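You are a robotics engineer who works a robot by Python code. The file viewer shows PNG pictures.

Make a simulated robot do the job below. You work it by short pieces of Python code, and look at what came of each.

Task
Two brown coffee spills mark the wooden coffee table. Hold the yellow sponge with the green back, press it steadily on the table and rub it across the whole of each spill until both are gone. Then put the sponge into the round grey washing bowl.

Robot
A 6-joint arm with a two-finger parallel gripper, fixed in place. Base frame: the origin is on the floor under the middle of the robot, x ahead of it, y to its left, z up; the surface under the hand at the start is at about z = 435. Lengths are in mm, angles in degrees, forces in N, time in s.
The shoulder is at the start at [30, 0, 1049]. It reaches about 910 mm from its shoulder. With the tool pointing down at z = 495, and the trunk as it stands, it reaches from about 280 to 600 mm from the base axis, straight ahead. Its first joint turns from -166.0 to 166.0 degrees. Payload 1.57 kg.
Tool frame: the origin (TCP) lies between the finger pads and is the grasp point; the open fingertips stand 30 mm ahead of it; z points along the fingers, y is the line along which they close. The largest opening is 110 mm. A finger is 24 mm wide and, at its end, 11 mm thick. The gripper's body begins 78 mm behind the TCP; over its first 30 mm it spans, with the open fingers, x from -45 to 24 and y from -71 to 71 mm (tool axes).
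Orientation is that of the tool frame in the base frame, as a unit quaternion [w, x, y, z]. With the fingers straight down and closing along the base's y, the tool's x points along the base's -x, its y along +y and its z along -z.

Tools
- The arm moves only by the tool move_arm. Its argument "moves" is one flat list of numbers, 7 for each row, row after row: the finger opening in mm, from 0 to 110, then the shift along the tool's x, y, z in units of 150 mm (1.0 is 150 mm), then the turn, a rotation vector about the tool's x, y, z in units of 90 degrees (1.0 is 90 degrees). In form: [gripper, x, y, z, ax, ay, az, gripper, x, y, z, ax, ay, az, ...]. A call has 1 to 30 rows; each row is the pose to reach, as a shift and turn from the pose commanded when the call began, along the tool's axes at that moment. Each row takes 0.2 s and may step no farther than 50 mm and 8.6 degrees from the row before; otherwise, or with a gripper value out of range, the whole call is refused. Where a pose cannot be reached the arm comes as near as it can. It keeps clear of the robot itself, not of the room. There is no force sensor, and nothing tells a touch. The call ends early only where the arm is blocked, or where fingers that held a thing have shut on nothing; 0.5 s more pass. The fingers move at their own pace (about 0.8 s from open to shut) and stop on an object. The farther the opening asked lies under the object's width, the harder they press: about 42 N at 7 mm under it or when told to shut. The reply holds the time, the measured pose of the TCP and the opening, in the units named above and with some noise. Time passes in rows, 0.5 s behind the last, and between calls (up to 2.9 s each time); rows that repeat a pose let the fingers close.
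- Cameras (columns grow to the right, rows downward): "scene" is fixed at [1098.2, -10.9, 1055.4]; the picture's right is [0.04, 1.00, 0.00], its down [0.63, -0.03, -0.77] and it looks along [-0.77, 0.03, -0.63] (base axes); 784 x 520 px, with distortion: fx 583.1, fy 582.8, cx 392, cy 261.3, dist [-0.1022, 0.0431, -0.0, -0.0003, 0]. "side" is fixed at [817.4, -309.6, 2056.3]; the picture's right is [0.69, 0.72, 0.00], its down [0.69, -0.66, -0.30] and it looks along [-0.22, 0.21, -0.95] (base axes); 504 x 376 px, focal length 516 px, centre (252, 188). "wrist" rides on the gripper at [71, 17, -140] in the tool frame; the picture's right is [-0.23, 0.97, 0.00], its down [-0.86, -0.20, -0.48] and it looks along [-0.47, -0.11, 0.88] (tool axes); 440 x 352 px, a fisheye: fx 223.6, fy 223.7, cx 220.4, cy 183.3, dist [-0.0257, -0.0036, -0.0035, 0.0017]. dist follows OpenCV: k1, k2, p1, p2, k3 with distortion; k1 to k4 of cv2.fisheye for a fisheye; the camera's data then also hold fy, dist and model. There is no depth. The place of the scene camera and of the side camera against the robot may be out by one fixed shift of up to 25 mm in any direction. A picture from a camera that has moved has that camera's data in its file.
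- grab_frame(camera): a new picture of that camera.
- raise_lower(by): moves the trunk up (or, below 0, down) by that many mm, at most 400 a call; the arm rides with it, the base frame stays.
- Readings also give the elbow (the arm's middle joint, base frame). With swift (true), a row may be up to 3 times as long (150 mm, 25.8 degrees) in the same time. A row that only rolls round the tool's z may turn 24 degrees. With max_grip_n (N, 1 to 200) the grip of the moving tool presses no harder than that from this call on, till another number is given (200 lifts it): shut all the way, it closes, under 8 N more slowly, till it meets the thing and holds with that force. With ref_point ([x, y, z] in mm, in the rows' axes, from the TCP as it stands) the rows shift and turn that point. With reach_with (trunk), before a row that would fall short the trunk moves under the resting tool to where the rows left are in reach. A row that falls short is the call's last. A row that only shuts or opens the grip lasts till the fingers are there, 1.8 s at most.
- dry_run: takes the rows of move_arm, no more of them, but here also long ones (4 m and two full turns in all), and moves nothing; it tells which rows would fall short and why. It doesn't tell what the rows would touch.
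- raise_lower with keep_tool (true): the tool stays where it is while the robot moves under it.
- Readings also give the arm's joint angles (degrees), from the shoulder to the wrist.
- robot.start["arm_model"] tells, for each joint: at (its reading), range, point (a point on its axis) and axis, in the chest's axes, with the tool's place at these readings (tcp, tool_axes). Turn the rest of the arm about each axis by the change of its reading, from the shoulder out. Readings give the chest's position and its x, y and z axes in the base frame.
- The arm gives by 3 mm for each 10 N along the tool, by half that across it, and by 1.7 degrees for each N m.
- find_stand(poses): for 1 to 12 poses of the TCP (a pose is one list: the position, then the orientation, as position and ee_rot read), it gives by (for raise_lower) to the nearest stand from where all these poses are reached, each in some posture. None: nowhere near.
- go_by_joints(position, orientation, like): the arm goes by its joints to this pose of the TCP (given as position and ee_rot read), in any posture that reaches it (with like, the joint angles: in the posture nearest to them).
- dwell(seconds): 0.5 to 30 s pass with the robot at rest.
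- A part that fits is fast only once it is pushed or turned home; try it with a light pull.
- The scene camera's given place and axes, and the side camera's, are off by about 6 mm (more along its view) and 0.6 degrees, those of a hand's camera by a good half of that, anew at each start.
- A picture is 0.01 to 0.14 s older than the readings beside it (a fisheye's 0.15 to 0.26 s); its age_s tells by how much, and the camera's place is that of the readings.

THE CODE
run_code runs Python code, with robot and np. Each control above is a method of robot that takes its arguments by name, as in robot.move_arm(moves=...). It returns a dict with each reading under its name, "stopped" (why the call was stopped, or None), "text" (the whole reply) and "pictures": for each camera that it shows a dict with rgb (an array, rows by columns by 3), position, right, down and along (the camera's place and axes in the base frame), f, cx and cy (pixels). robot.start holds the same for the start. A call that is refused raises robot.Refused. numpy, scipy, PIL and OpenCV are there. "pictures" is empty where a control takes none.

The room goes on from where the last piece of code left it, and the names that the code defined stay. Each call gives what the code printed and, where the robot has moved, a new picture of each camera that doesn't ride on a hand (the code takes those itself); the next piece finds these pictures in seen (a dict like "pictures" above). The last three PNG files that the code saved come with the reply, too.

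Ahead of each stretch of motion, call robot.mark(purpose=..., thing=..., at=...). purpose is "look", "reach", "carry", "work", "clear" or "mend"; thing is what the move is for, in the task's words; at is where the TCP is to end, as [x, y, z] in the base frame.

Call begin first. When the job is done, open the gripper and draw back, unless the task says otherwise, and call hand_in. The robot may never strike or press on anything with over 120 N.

Request:
begin()

```text
The code runs in /workdir/runs/start0.
time_s: 0.0
position: [459.6, -68.2, 759.3]
ee_rot: [0.0, 0.001, 1.0, 0.0]
finger_gap: 110.0
joint angles: [8.9, 43.7, 0.0, 110.3, -7.8, 30.0, -16.4]
elbow: [288.1, -40.9, 1272.9]
trunk travel left (down, up): [-42.0, 548.0]
chest position: [-0.4, 0.4, 1047.7]
chest axes: [[1.0, -0.0004, 0.0], [0.0004, 1.0, 0.0], [0.0, 0.0, 1.0]]
at 0 s; pictures: scene, side
```

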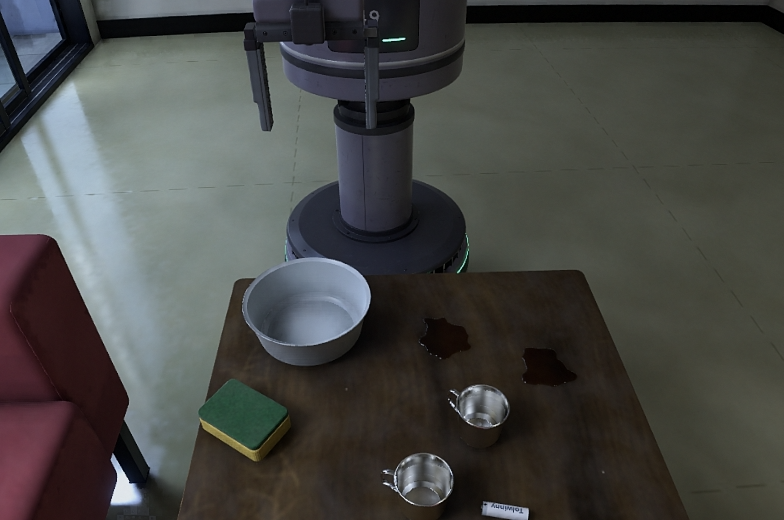

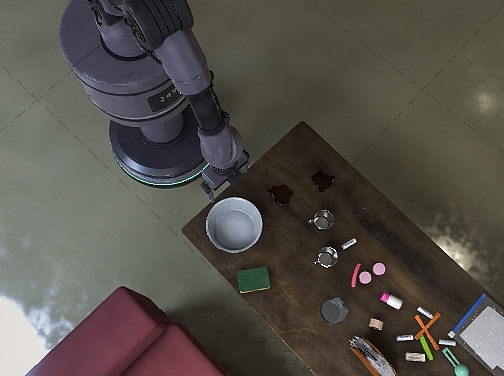

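```python
import cv2, json
from PIL import Image
print({k:(v if k!='pictures' else None) for k,v in robot.start.items()})
for k,p in robot.start['pictures'].items():
    print(k,{a:b for a,b in p.items() if a!='rgb'})
r=robot.grab_frame(camera='wrist')
print(r['text'])
w0=r['pictures']['wrist']
print({a:b for a,b in w0.items() if a!='rgb'})
Image.fromarray(w0['rgb']).resize((1320,1056),Image.LANCZOS).save('w0.png')
s0=robot.start['pictures']['scene']; d0=robot.start['pictures']['side']
Image.fromarray(s0['rgb']).crop((170,230,700,520)).resize((1590,870),Image.LANCZOS).save('s0.png')
Image.fromarray(d0['rgb']).crop((170,110,400,340)).resize((1150,1150),Image.LANCZOS).save('d0.png')
```

```text
{'stopped': None, 'text': 'time_s: 0.0\nposition: [459.6, -68.2, 759.3]\nee_rot: [0.0, 0.001, 1.0, 0.0]\nfinger_gap: 110.0\njoint angles: [8.9, 43.7, 0.0, 110.3, -7.8, 30.0, -16.4]\nelbow: [288.1, -40.9, 1272.9]\ntrunk travel left (down, up): [-42.0, 548.0]\nchest position: [-0.4, 0.4, 1047.7]\nchest axes: [[1.0, -0.0004, 0.0], [0.0004, 1.0, 0.0], [0.0, 0.0, 1.0]]', 'time_s': 0.0, 'position': [459.6, -68.2, 759.3], 'ee_rot': [0.0, 0.001, 1.0, 0.0], 'finger_gap': 110.0, 'joint angles': [8.9, 43.7, 0.0, 110.3, -7.8, 30.0, -16.4], 'elbow': [288.1, -40.9, 1272.9], 'trunk travel left (down, up)': [-42.0, 548.0], 'chest position': [-0.4, 0.4, 1047.7], 'chest axes': [[1.0, -0.0004, 0.0], [0.0004, 1.0, 0.0], [0.0, 0.0, 1.0]], 'pictures': None, 'arm_model': {'at': [8.91, 43.74, 0.0, 110.31, -7.79, 30.04, -16.36], 'range': [[-164.0, 164.0], [-84.0, 118.0], [0.0, 0.0], [2.0, 147.0], [-164.0, 164.0], [-164.0, 164.0], [-172.0, 172.0]], 'point': [[30.0, 0.0, -161.9], [30.0, 0.0, 0.0], [100.3, -11.0, 74.4], [290.5, -40.8, 222.7], [366.8, -52.8, 147.5], [459.9, -67.4, -46.2], [459.9, -67.5, -116.2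]], 'axis': [[0.0, 0.0, -1.0], [0.1548, 0.9879, 0.0], [0.0, 0.0, 0.0], [0.1548, 0.9879, 0.0], [0.4323, -0.0678, -0.8992], [0.2448, 0.83, -0.5011], [0.0001, -0.0012, -1.0]], 'slides': [False, False, False, False, False, False, False], 'tcp': [459.9, -67.7, -289.2], 'tool_axes': [[-1.0, 0.0009, -0.0001], [0.0009, 1.0, -0.0012], [0.0001, -0.0012, -1.0]]}}
scene {'position': array([1098.2,  -10.9, 1055.4]), 'right': array([0.0449, 0.999 , 0.    ]), 'down': array([ 0.6319, -0.0284, -0.7745]), 'along': array([-0.7737,  0.0348, -0.6325]), 'f': 583.1, 'cx': 392.0, 'cy': 261.3, 'fy': 582.8, 'dist': array([-0.1022,  0.0431, -0.    , -0.0003,  0.    ]), 'model': 'radial', 'age_s': 0.1}
wrist {'position': array([387.7, -51.5, 897.6]), 'right': array([ 0.2305,  0.973 , -0.0013]), 'down': array([ 0.8536, -0.2016,  0.4803]), 'along': array([ 0.4671, -0.1119, -0.8771]), 'f': 223.6, 'cx': 220.4, 'cy': 183.3, 'fy': 223.7, 'dist': array([-0.0257, -0.0036, -0.0035,  0.0017]), 'model': 'fisheye', 'age_s': 0.196}
side {'position': array([ 817.4, -309.6, 2056.3]), 'right': array([0.6897, 0.7241, 0.    ]), 'down': array([ 0.6905, -0.6577, -0.301 ]), 'along': array([-0.218 ,  0.2076, -0.9536]), 'f': 516.5, 'cx': 252.0, 'cy': 188.0, 'age_s': 0.094}
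taken
{'position': array([387.7, -51.5, 897.6]), 'right': array([ 0.2305,  0.973 , -0.0013]), 'down': array([ 0.8536, -0.2016,  0.4803]), 'along': array([ 0.4671, -0.1119, -0.8771]), 'f': 223.6, 'cx': 220.4, 'cy': 183.3, 'fy': 223.7, 'dist': array([-0.0257, -0.0036, -0.0035,  0.0017]), 'model': 'fisheye', 'age_s': 0.196}
at 0 s; pictures: w0.png, s0.png, d0.png
```

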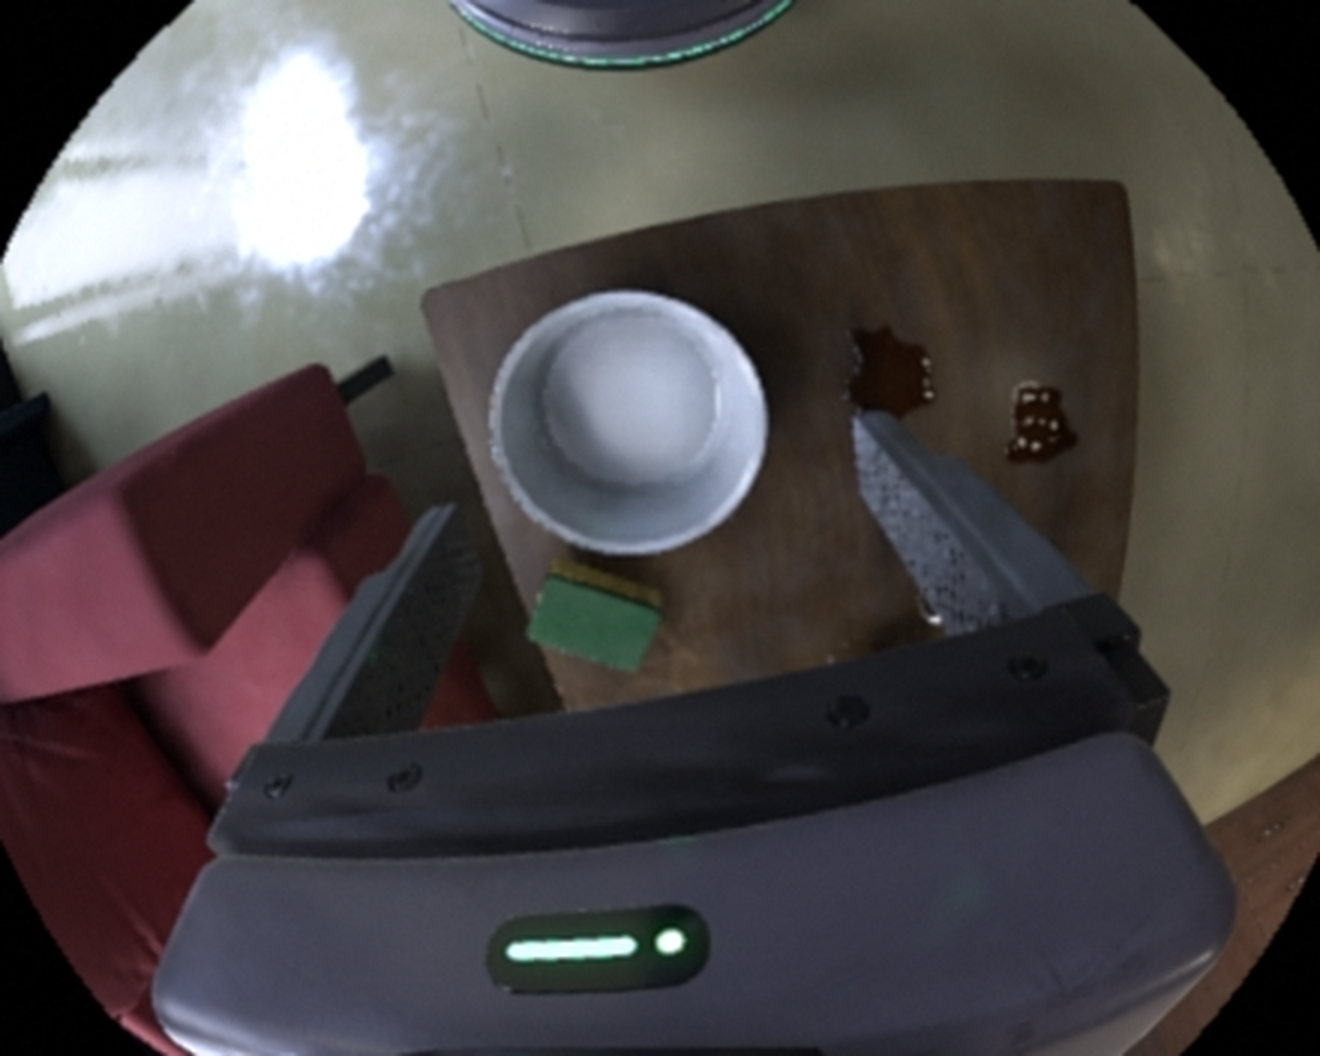

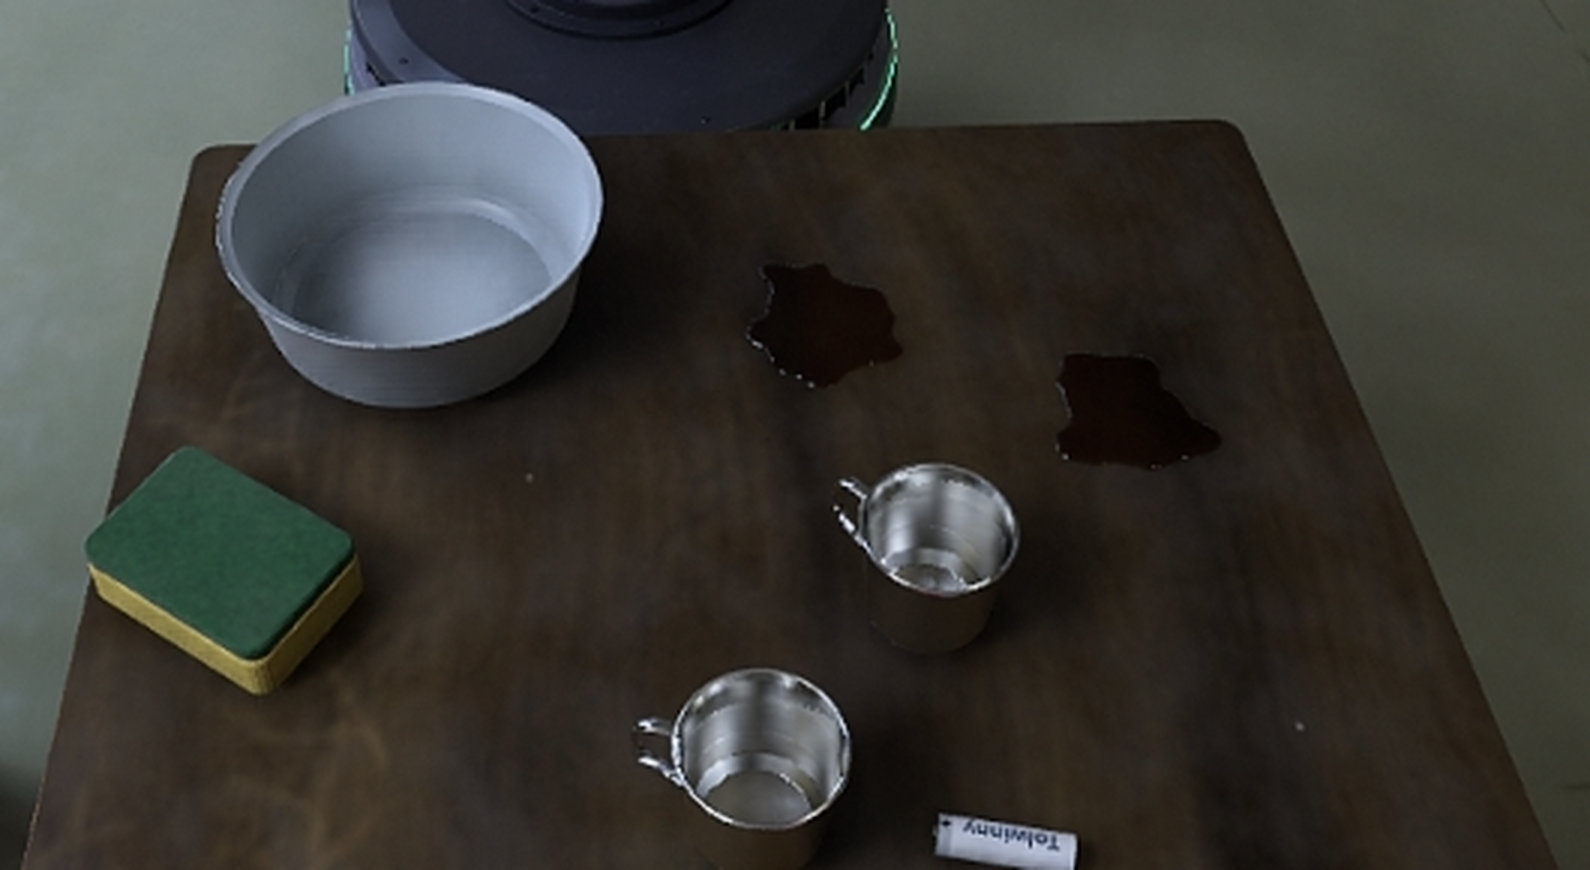

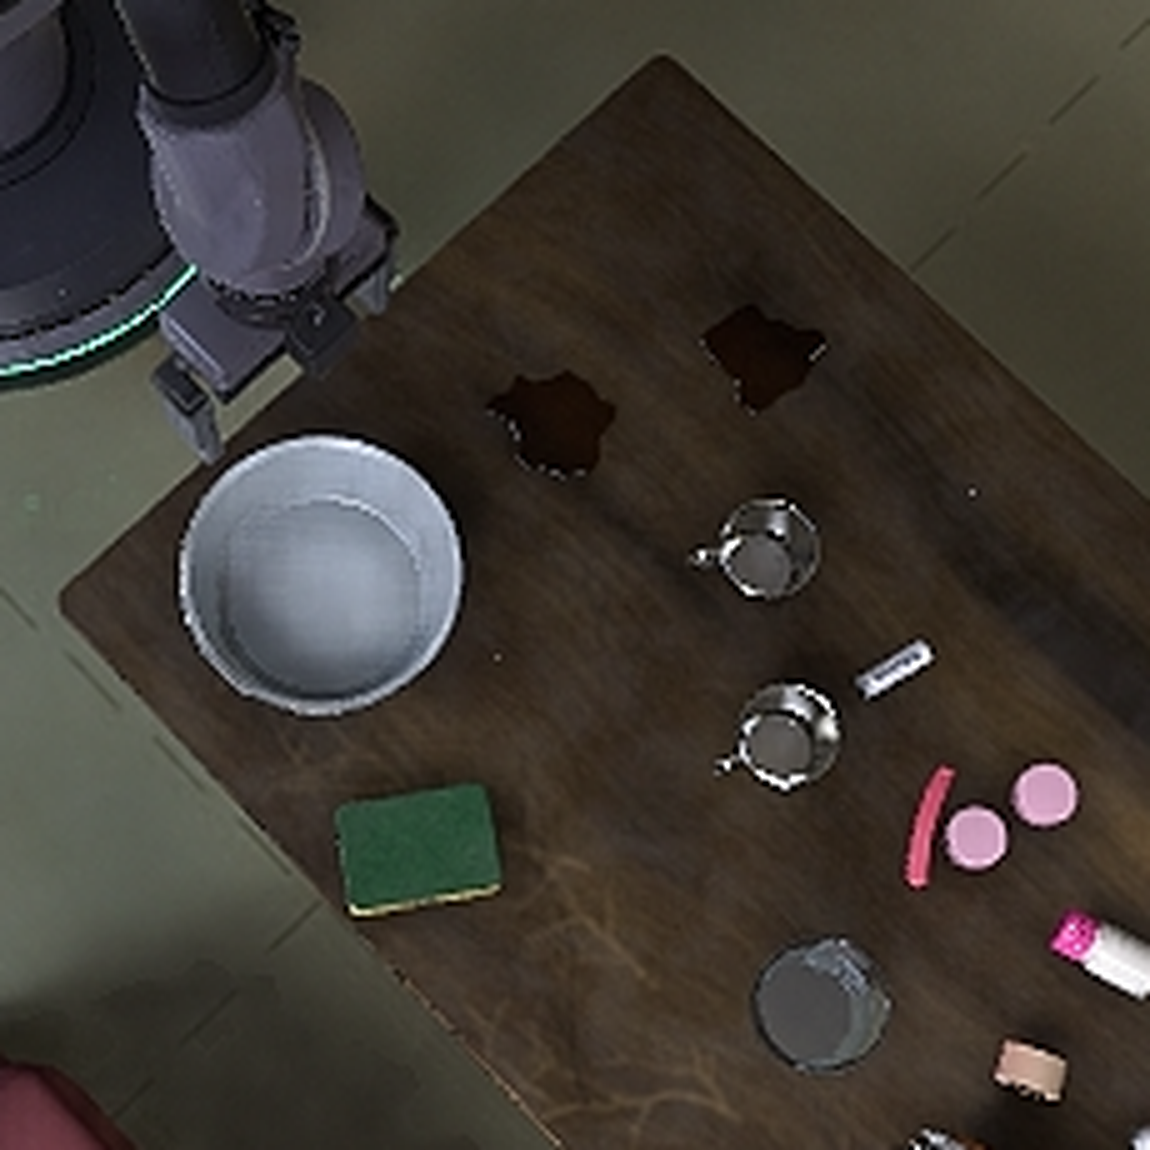

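```python
from scipy.spatial.transform import Rotation as Rot
from scipy.optimize import least_squares
def camR(p):
    R=np.array([p['right'],p['down'],p['along']],float)
    u,s,vt=np.linalg.svd(R); return u@vt
def proj(p,P):
    P=np.atleast_2d(np.array(P,float)); c=(P-np.array(p['position']))@camR(p).T
    fx=p['f']; fy=p.get('fy',fx); m=p.get('model')
    if m=='fisheye':
        rr=np.hypot(c[:,0],c[:,1])+1e-12; th=np.arctan2(rr,c[:,2]); k=p['dist']
        td=th*(1+k[0]*th**2+k[1]*th**4+k[2]*th**6+k[3]*th**8); x=c[:,0]/rr*td; y=c[:,1]/rr*td
    else:
        x=c[:,0]/c[:,2]; y=c[:,1]/c[:,2]
        if m=='radial':
            k1,k2,p1,p2,k3=p['dist']; r2=x*x+y*y; g=1+k1*r2+k2*r2**2+k3*r2**3
            x,y=x*g+2*p1*x*y+p2*(r2+2*x*x), y*g+p1*(r2+2*y*y)+2*p2*x*y
    return np.c_[fx*x+p['cx'],fy*y+p['cy']]
def ray(p,uv):
    uv=np.atleast_2d(np.array(uv,float)); fx=p['f']; fy=p.get('fy',fx); m=p.get('model')
    K=np.array([[fx,0,p['cx']],[0,fy,p['cy']],[0,0,1.]])
    if m=='fisheye': n=cv2.fisheye.undistortPoints(uv.reshape(-1,1,2),K,np.array(p['dist'],float)).reshape(-1,2)
    elif m=='radial': n=cv2.undistortPoints(uv.reshape(-1,1,2),K,np.array(p['dist'],float)).reshape(-1,2)
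    else: n=np.c_[(uv[:,0]-p['cx'])/fx,(uv[:,1]-p['cy'])/fy]
    d=np.c_[n,np.ones(len(n))]@camR(p); return d/np.linalg.norm(d,axis=1,keepdims=True)
def onz(p,uv,z):
    d=ray(p,uv); o=np.array(p['position']); return o+d*((z-o[2])/d[:,2])[:,None]
def tri(obs):
    A=np.zeros((3,3));b=np.zeros(3)
    for p,uv in obs:
        d=ray(p,uv)[0];M=np.eye(3)-np.outer(d,d);A+=M;b+=M@np.array(p['position'])
    X=np.linalg.solve(A,b); return X,[np.round(proj(p,X)[0]-uv,1) for p,uv in obs]
def ortho(p,z,x0=280,x1=760,y0=-260,y1=380,s=1.5,gamma=0.7,grid=50):
    xs=np.arange(x0,x1,1/s); ys=np.arange(y0,y1,1/s); Y,X=np.meshgrid(ys,xs)
    uv=proj(p,np.c_[X.ravel(),Y.ravel(),np.full(X.size,z)]).astype(np.float32).reshape(*X.shape,2)
    im=cv2.remap(p['rgb'],uv[...,0],uv[...,1],cv2.INTER_CUBIC); im=((im/255.)**gamma*255).astype(np.uint8)
    if grid:
        ov=im.copy()
        for x in np.arange(np.ceil(x0/grid)*grid,x1,grid):
            v=int(round((x-x0)*s));cv2.line(ov,(0,v),(im.shape[1],v),(0,255,255),1)
        for y in np.arange(np.ceil(y0/grid)*grid,y1,grid):
            u=int(round((y-y0)*s));cv2.line(ov,(u,0),(u,im.shape[0]),(0,255,255),1)
        im=cv2.addWeighted(ov,.3,im,.7,0)
        for x in np.arange(np.ceil(x0/grid)*grid,x1,grid): cv2.putText(im,str(int(x)),(0,int((x-x0)*s)),0,.45,(255,255,0),1)
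        for y in np.arange(np.ceil(y0/grid)*grid,y1,grid): cv2.putText(im,str(int(y)),(int((y-y0)*s),12),0,.45,(255,255,0),1)
    return im
for n,p in (('os',s0),('od',d0),('ow',w0)):
    Image.fromarray(ortho(p,435,s=2)).save(n+'.png')
```

```text
at 0 s; pictures: os.png, od.png, ow.png
```

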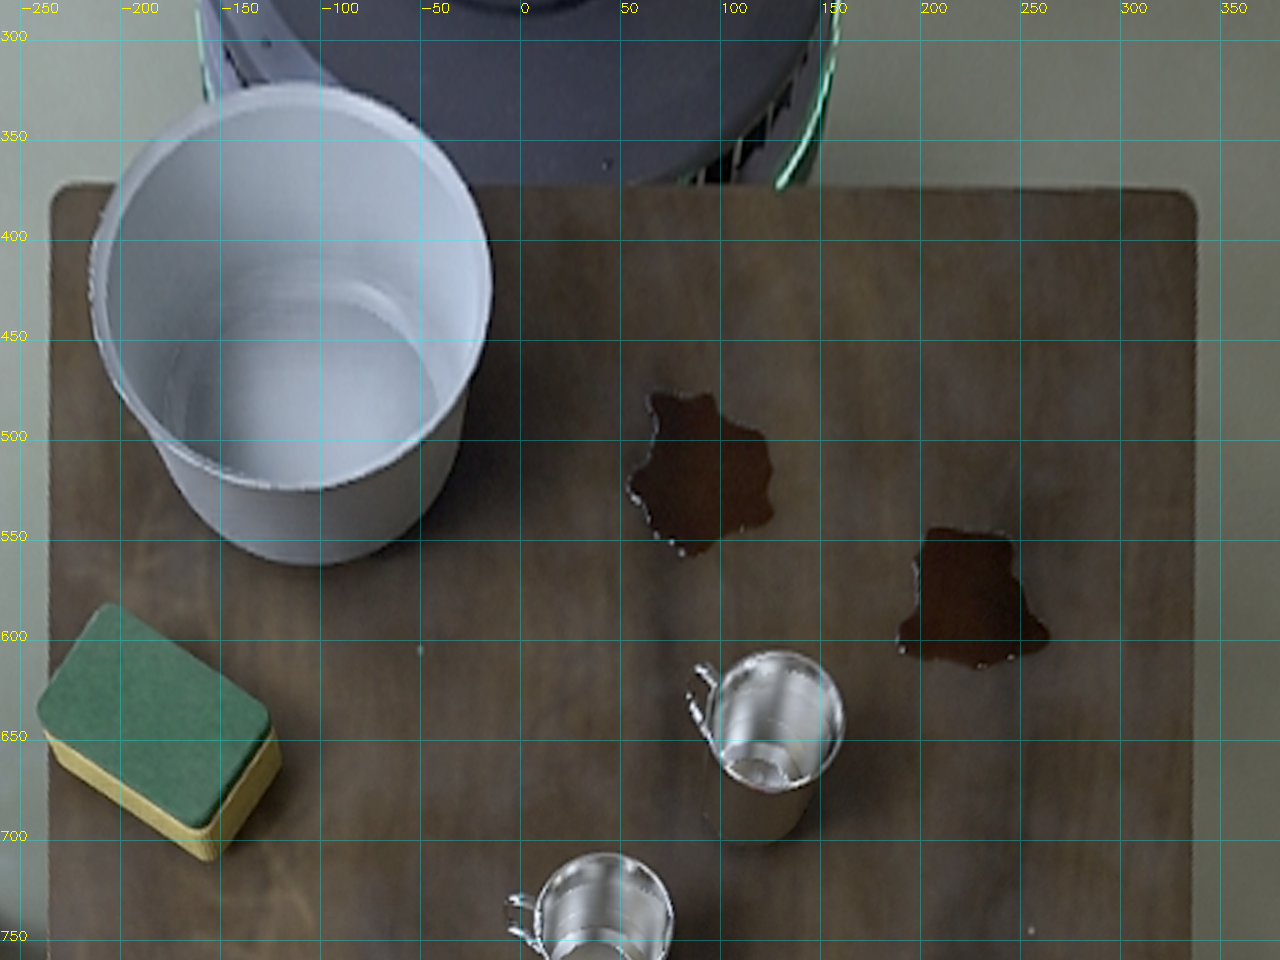

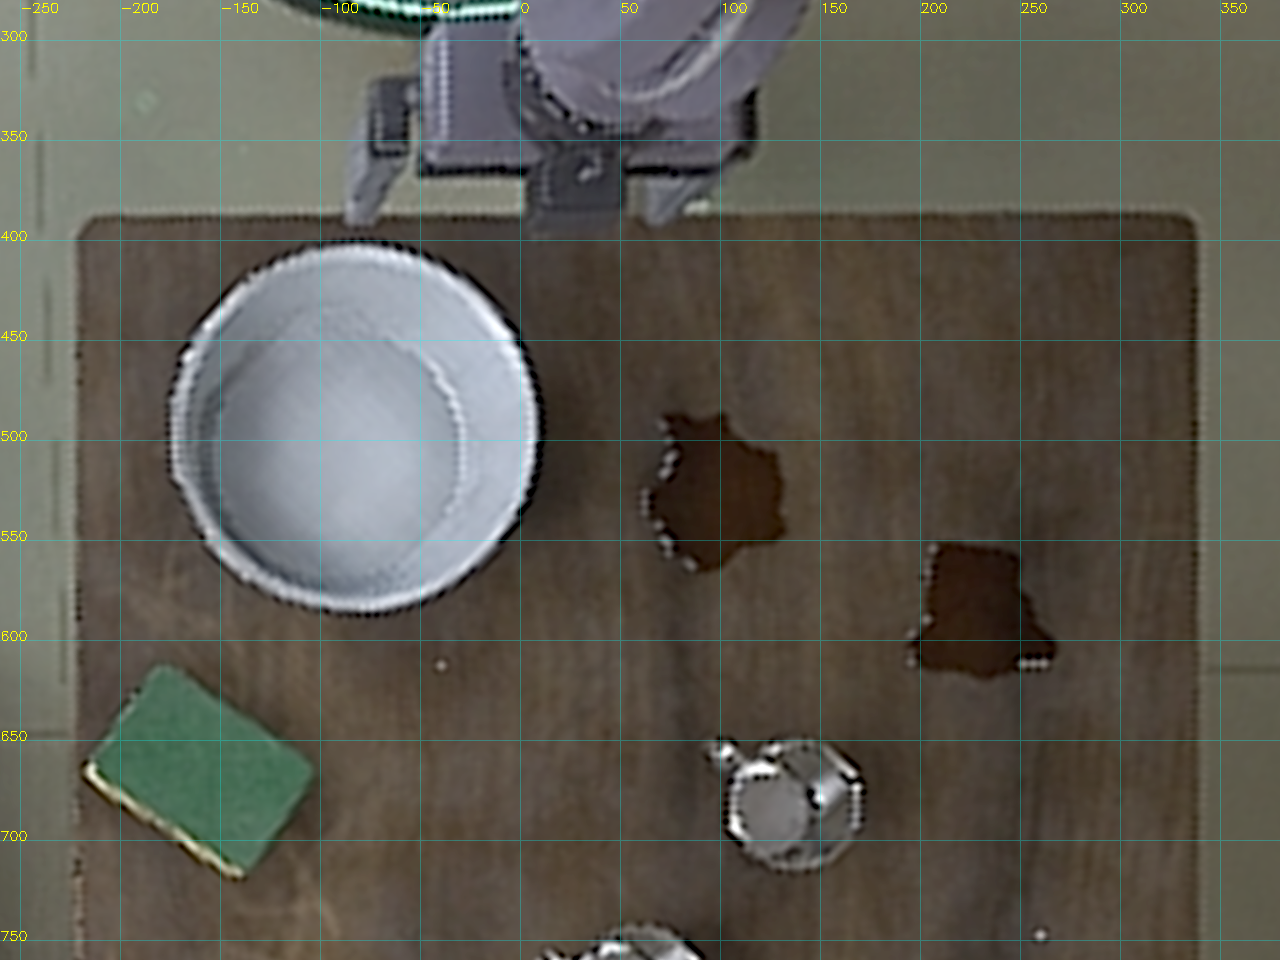

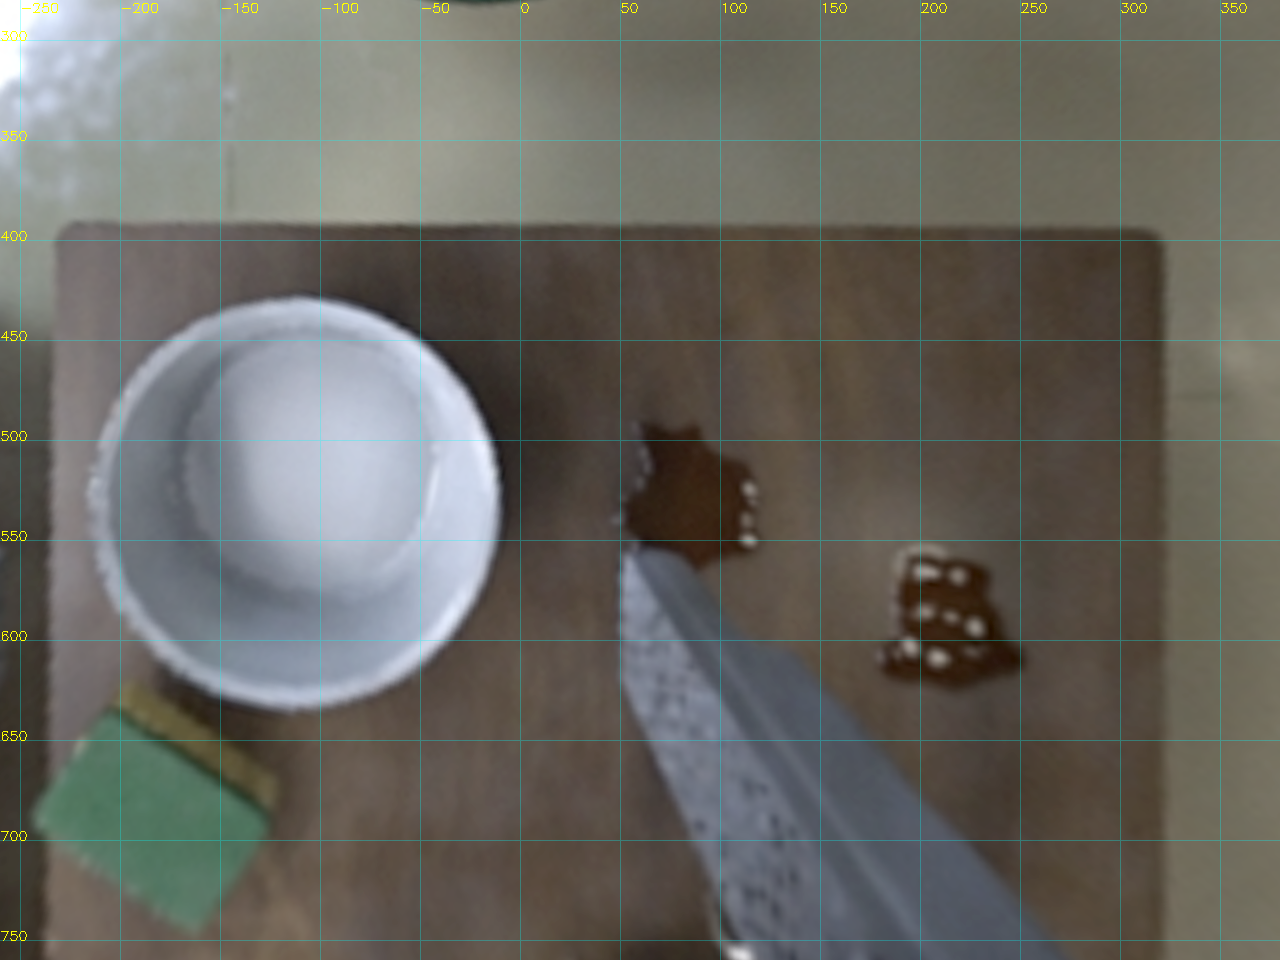

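```python
def avg(cam,n=6):
    ps=[robot.grab_frame(camera=cam)['pictures'][cam] for i in range(n)]
    p=dict(ps[-1]); p['rgb']=np.mean([q['rgb'].astype(float) for q in ps],0).round().astype(np.uint8)
    for k in ('position','right','down','along'): p[k]=np.mean([q[k] for q in ps],0)
    return p
def zoom(p,box,s,name=None,gamma=0.7,step=10,pts=None):
    x0,y0,x1,y1=box
    im=cv2.resize(p['rgb'][y0:y1,x0:x1],None,fx=s,fy=s,interpolation=cv2.INTER_CUBIC); im=((im/255.)**gamma*255).astype(np.uint8)
    ov=im.copy()
    for x in range(-(-x0//step)*step,x1,step):
        u=int((x-x0+.5)*s);cv2.line(ov,(u,0),(u,im.shape[0]),(0,255,255),1)
    for y in range(-(-y0//step)*step,y1,step):
        v=int((y-y0+.5)*s);cv2.line(ov,(0,v),(im.shape[1],v),(0,255,255),1)
    im=cv2.addWeighted(ov,.2,im,.8,0)
    for x in range(-(-x0//step)*step,x1,step): cv2.putText(im,str(x),(int((x-x0+.5)*s),12),0,.4,(255,255,0),1)
    for y in range(-(-y0//step)*step,y1,step): cv2.putText(im,str(y),(0,int((y-y0+.5)*s)),0,.4,(255,255,0),1)
    if pts is not None:
        for u,v in pts: cv2.circle(im,(int((u-x0+.5)*s),int((v-y0+.5)*s)),2,(255,0,0),-1)
    if name: Image.fromarray(im).save(name)
    return im
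S0=avg('scene');D0=avg('side');W0=avg('wrist')
def Rq(q): return Rot.from_quat([q[1],q[2],q[3],q[0]]).as_matrix()
def qR(R): q=Rot.from_matrix(R).as_quat(); return [q[3],q[0],q[1],q[2]]
P0=np.array(robot.start['position']);R0=Rq(robot.start['ee_rot'])
def tips(P,R,g):
    return np.array([P+R@np.array([x,sy*(g/2+t),30]) for sy in(-1,1) for t in(0,11) for x in(-12,12)])
zoom(S0,(235,0,400,145),7,'a.png',pts=proj(S0,tips(P0,R0,110)))
zoom(D0,(190,130,265,210),13,'b.png',pts=proj(D0,tips(P0,R0,110)))
zoom(W0,(110,110,350,260),6,'c.png',pts=proj(W0,tips(P0,R0,110)))
print(proj(S0,tips(P0,R0,110)).round(1),proj(D0,tips(P0,R0,110)).round(1),proj(W0,tips(P0,R0,110)).round(1))
print(R0.T@(W0['position']-P0))
```

```text
[[273.9 143.3]
 [276.2 134.1]
 [264.6 143.6]
 [267.2 134.3]
 [366.4 141. ]
 [366.2 131.8]
 [375.6 140.8]
 [375.2 131.7]] [[213.2 202.2]
 [207.2 196. ]
 [210.2 205. ]
 [204.1 198.7]
 [243.2 175.4]
 [237.2 169.4]
 [246.2 172.8]
 [240.2 166.8]] [[164.1 189.1]
 [154.8 165.2]
 [153.2 191.4]
 [143.6 168.1]
 [287.5 163.4]
 [284.4 136.8]
 [299.6 161. ]
 [297.  134.5]]
[  71.93325617   16.55616674 -138.3       ]
at 0 s; pictures: a.png, b.png, c.png
```

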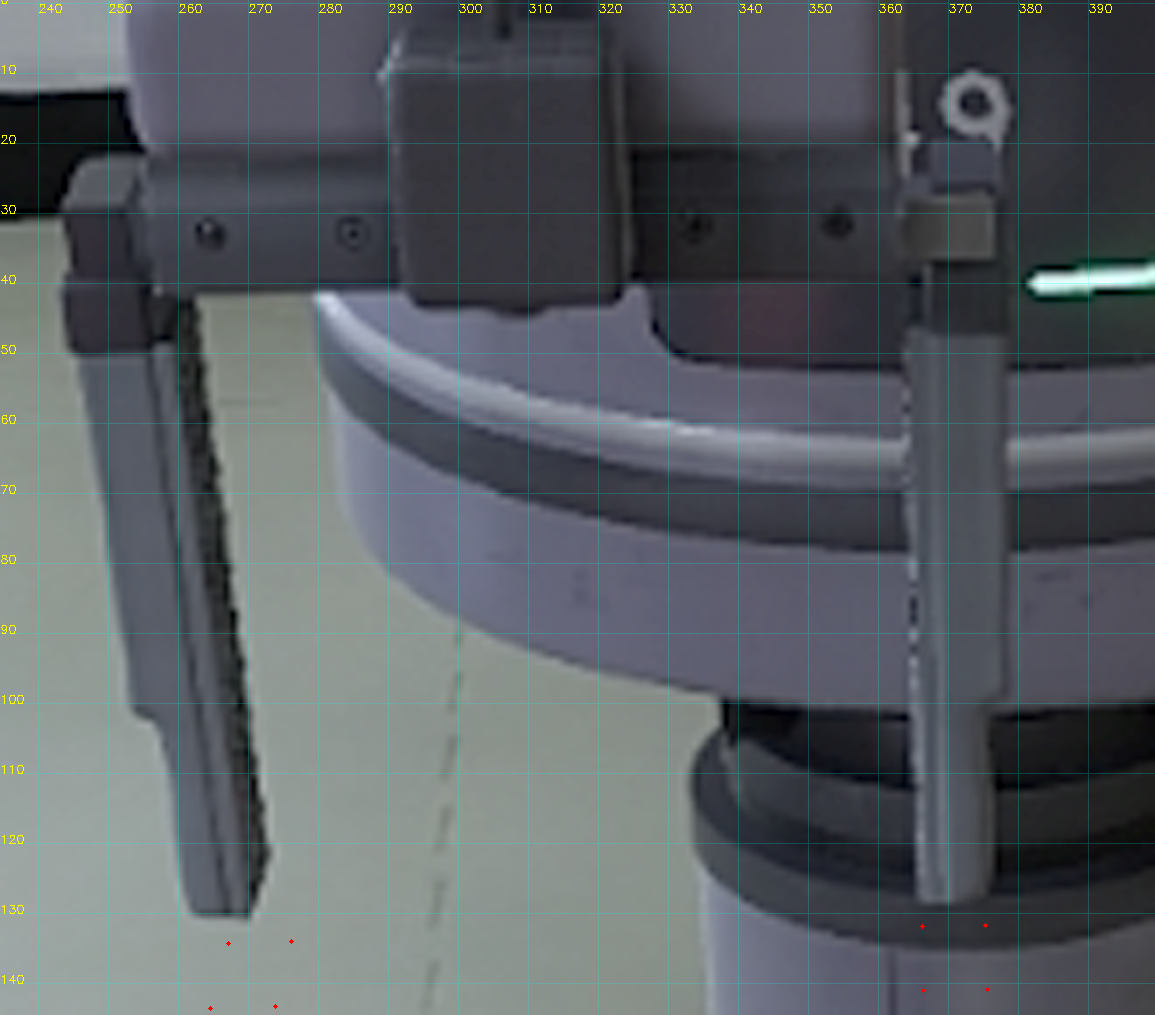

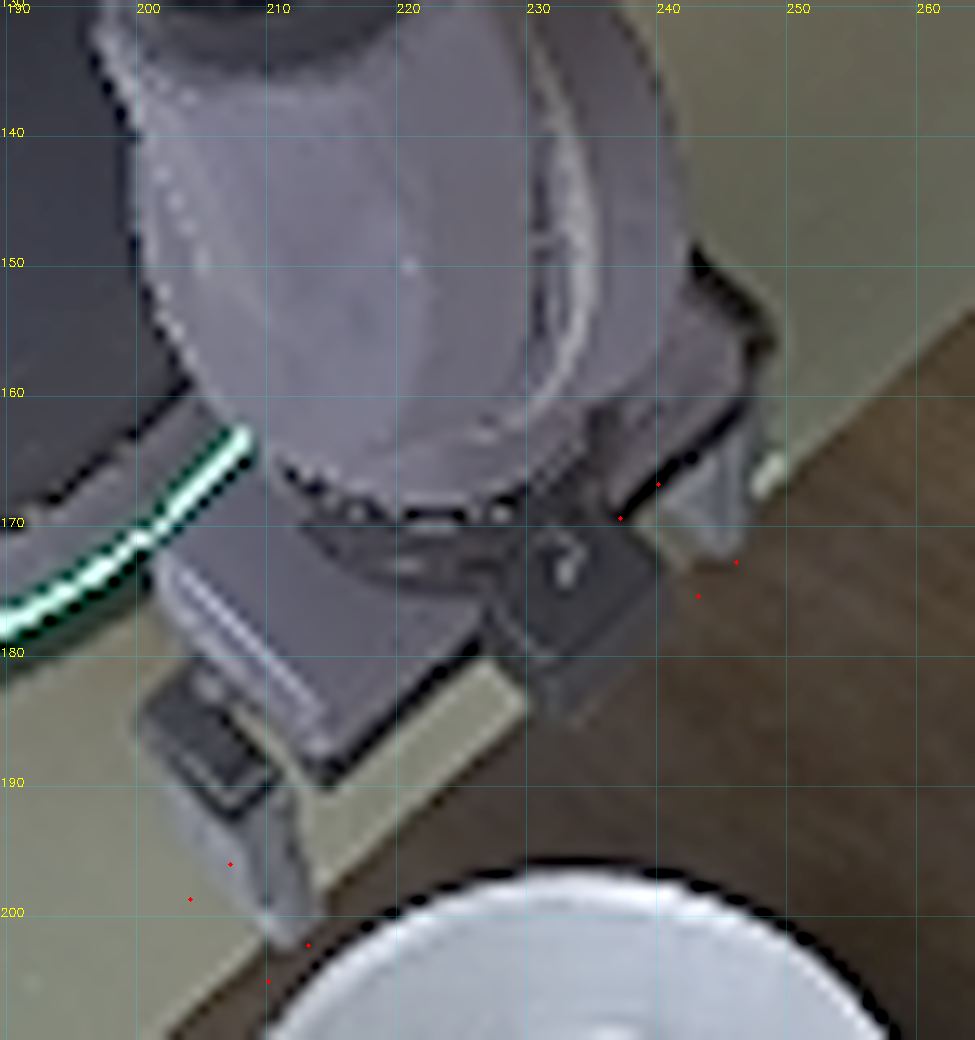

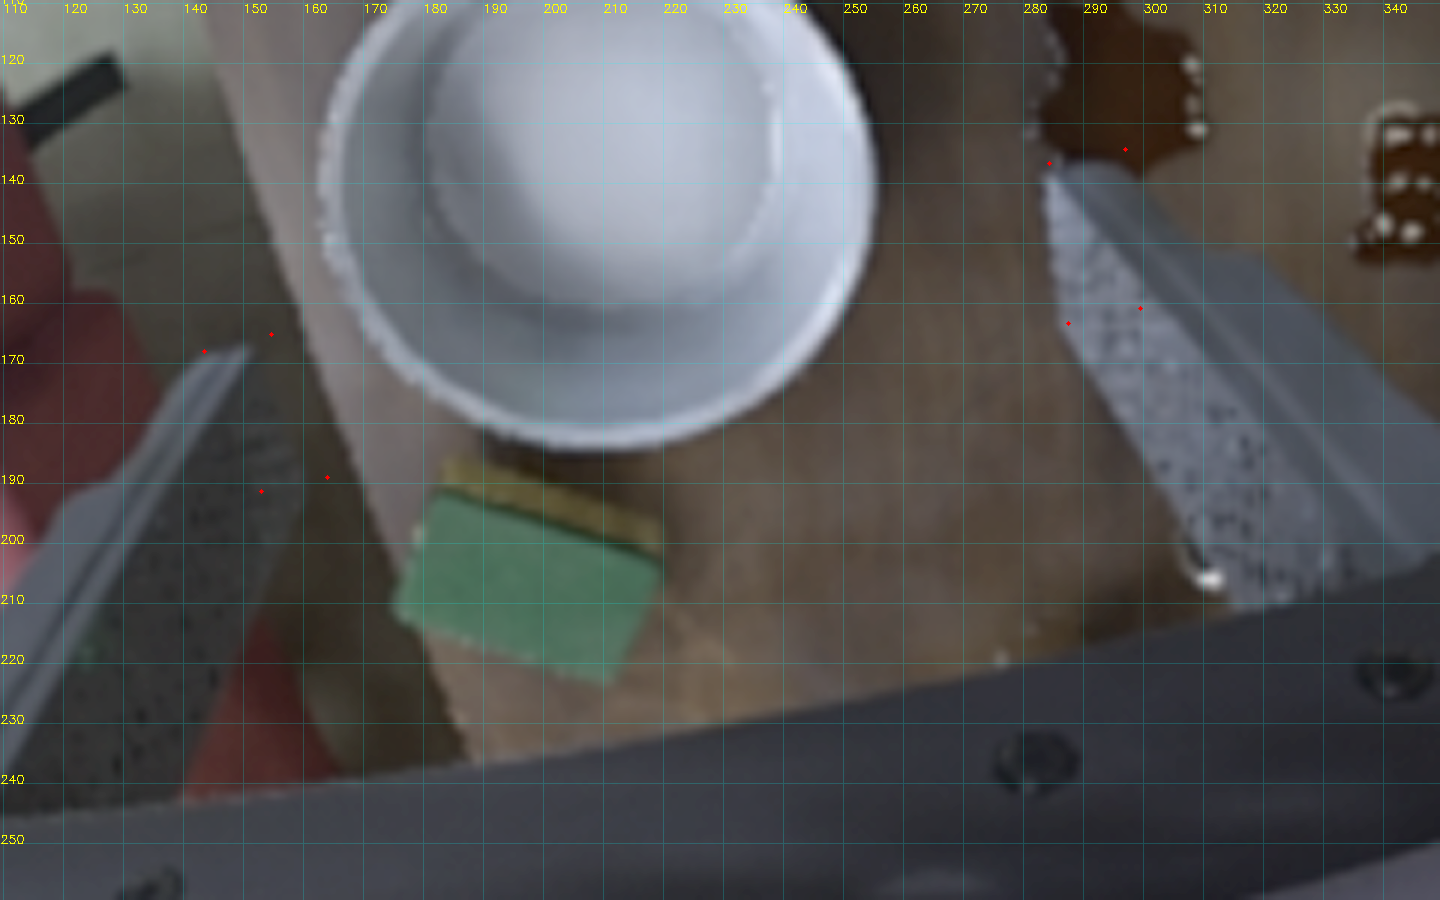

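```python
from scipy import ndimage as ndi
def o2p(p,u,v): return proj(p,[280+v/2,-260+u/2,435])[0]
TP={'cL':((51,183),(77,216),(56,223)),'cR':((1197,189),(1198,212),(1165,229)),
'a':((650,395),(663,413),(642,424)),'b':((712,395),(725,414),(698,426)),'c':((628,483),(643,500),(620,515)),'d':((773,517),(786,535),(756,545)),
'e':((1050,636),(1057,652),(1025,660)),'f':((899,648),(910,660),(880,667)),'g':((1012,537),(1019,552),(988,565)),
'h':((420,650),(441,665),None),'i':((1031,930),(1041,935),None)}
TPo={k:[None if uv is None else o2p(p,*uv) for p,uv in zip((s0,d0,w0),v)] for k,v in TP.items()}
def green_contour(p,box,s=6):
    x0,y0,x1,y1=box
    im=cv2.resize(p['rgb'][y0:y1,x0:x1],None,fx=s,fy=s,interpolation=cv2.INTER_CUBIC).astype(float)
    g=im[...,1]-im[...,0]; top=np.percentile(g[g>15],60); m=(g>(top-4)/2).astype(np.uint8)
    c=max(cv2.findContours(m,cv2.RETR_EXTERNAL,cv2.CHAIN_APPROX_NONE)[0],key=cv2.contourArea)[:,0].astype(float)
    c=(c+.5)/s-.5+[x0,y0]; return c[np.linspace(0,len(c)-1,60).astype(int)]
GC=[green_contour(S0,(192,370,300,465)),green_contour(D0,(230,260,278,300)),green_contour(W0,(170,182,226,230))]
def adj(p,d):
    q=dict(p); q['position']=np.array(p['position'])+d[:3]; R=Rot.from_rotvec(np.radians(d[3:6])).as_matrix()
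    for k in('right','down','along'): q[k]=R@np.array(p[k])
    return q
def adjw(p,d):
    C=camR(p); return adj(p,np.r_[C.T@d[:3],C.T@d[3:6]])
def sdrr(P,c,a,L,W,r):
    d=P[:,:2]-c; u=np.abs(d@[np.cos(a),np.sin(a)])-(L/2-r); v=np.abs(d@[-np.sin(a),np.cos(a)])-(W/2-r)
    return np.hypot(np.maximum(u,0),np.maximum(v,0))+np.minimum(np.maximum(u,v),0)-r
T0=tips(P0,R0,111)
def res(x):
    sh=x[18:21]
    cams=[adj(S0,x[0:6]+np.r_[sh,0,0,0]),adj(D0,x[6:12]+np.r_[sh,0,0,0]),adjw(W0,x[12:18])]; zt=x[21]; sp=x[22:29]
    r=[x[0:3]/6,x[3:6]/.45,x[6:9]/6,x[9:12]/.45,x[12:15]/2.5,x[15:18]/.25,sh/12,[(zt-435)/3]]
    for i,(k,v) in enumerate(TPo.items()):
        X=np.r_[x[29+2*i:31+2*i],zt]
        for c,uv in zip(cams,v):
            if uv is not None: r.append((proj(c,X)[0]-uv)/.6)
    for c,gc,sg in zip(cams,GC,(2,4,3)):
        r.append(sdrr(onz(c,gc,zt+sp[5]),sp[:2],np.radians(sp[2]),sp[3],sp[4],sp[6])/sg)
    for ci,ti,uv in [(0,0,(270.6,131)),(0,1,(273.3,122)),(0,2,(261.5,131)),(0,4,(365.8,129)),(0,6,(375.5,128.7)),(1,0,(214.7,200)),(1,2,(211.5,203)),(1,4,(244.5,173)),(1,6,(247.3,170.7)),(2,0,(160.5,190)),(2,1,(151.5,166.5)),(2,4,(286.3,164.5)),(2,5,(283,137.8))]:
        r.append((proj(cams[ci],T0[ti])[0]-uv)/1.)
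    return np.concatenate(r)
x0=np.r_[np.zeros(21),435,668,-173,56,95,67,30,7,np.concatenate([onz(s0,v[0],435)[0,:2] for v in TPo.values()])]
f=least_squares(res,x0);X=f.x; sd=np.sqrt(np.diag(np.linalg.inv(f.jac.T@f.jac)))
np.set_printoptions(precision=2,suppress=True,linewidth=150)
print(f.cost,X[:22],'\nsponge',X[22:29],sd[21:29]);print(dict(zip(TPo,X[29:].reshape(-1,2))));print(f.fun[-26:])
dS=X[0:6]+np.r_[X[18:21],0,0,0];dD=X[6:12]+np.r_[X[18:21],0,0,0];dW=X[12:18];ZT=X[21]
Image.fromarray(ortho(adj(S0,dS),ZT,s=2)).save('os.png');Image.fromarray(ortho(adj(D0,dD),ZT+60,s=2)).save('od.png')
def rrpts(sp,z,n=6):
    a=np.radians(sp[2]);L,W,r=sp[3],sp[4],sp[6];out=[]
    for k,(su,sv) in enumerate([(1,1),(-1,1),(-1,-1),(1,-1)]):
        for t in np.linspace(k*np.pi/2,(k+1)*np.pi/2,n):
            u=su*(L/2-r)+r*np.cos(t);v=sv*(W/2-r)+r*np.sin(t)
            out.append([sp[0]+u*np.cos(a)-v*np.sin(a),sp[1]+u*np.sin(a)+v*np.cos(a),z])
    return np.array(out)
SP=X[22:29]
zoom(S0,(190,370,300,470),9,'a.png',pts=proj(adj(S0,dS),np.r_[rrpts(SP,ZT),rrpts(SP,ZT+SP[5])]))
```

```text
12.943351865639071 [ -1.85   0.7   -5.74  -0.01  -0.34   0.05   0.29  -0.67   3.34  -0.29  -0.23  -0.27   1.13  -0.69   0.66   0.1    0.31  -0.01  -6.22   0.09  -9.6
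 435.49] 
sponge [ 668.79 -170.51   55.79   93.94   64.32   30.31    8.03] [1.73 1.36 1.1  0.6  0.81 0.61 1.18 1.76]
{'cL': array([ 391.16, -227.48]), 'cR': array([393.06, 327.23]), 'a': array([491.65,  63.21]), 'b': array([492.16,  92.77]), 'c': array([535.25,  52.51]), 'd': array([551.4 , 122.36]), 'e': array([608.9 , 256.85]), 'f': array([613.81, 183.93]), 'g': array([560.95, 238.25]), 'h': array([615.44, -48.54]), 'i': array([750.6 , 248.28])}
[ 0.05  0.14 -0.18 -0.1  -0.31  0.41  0.46 -0.21  0.22 -0.1  -0.36 -0.   -0.21 -0.24  0.13 -0.36  0.28 -0.73  0.46  0.35  0.09 -0.01 -0.42 -0.09
 -0.31 -0.11]
at 0 s; pictures: os.png, od.png, a.png
```

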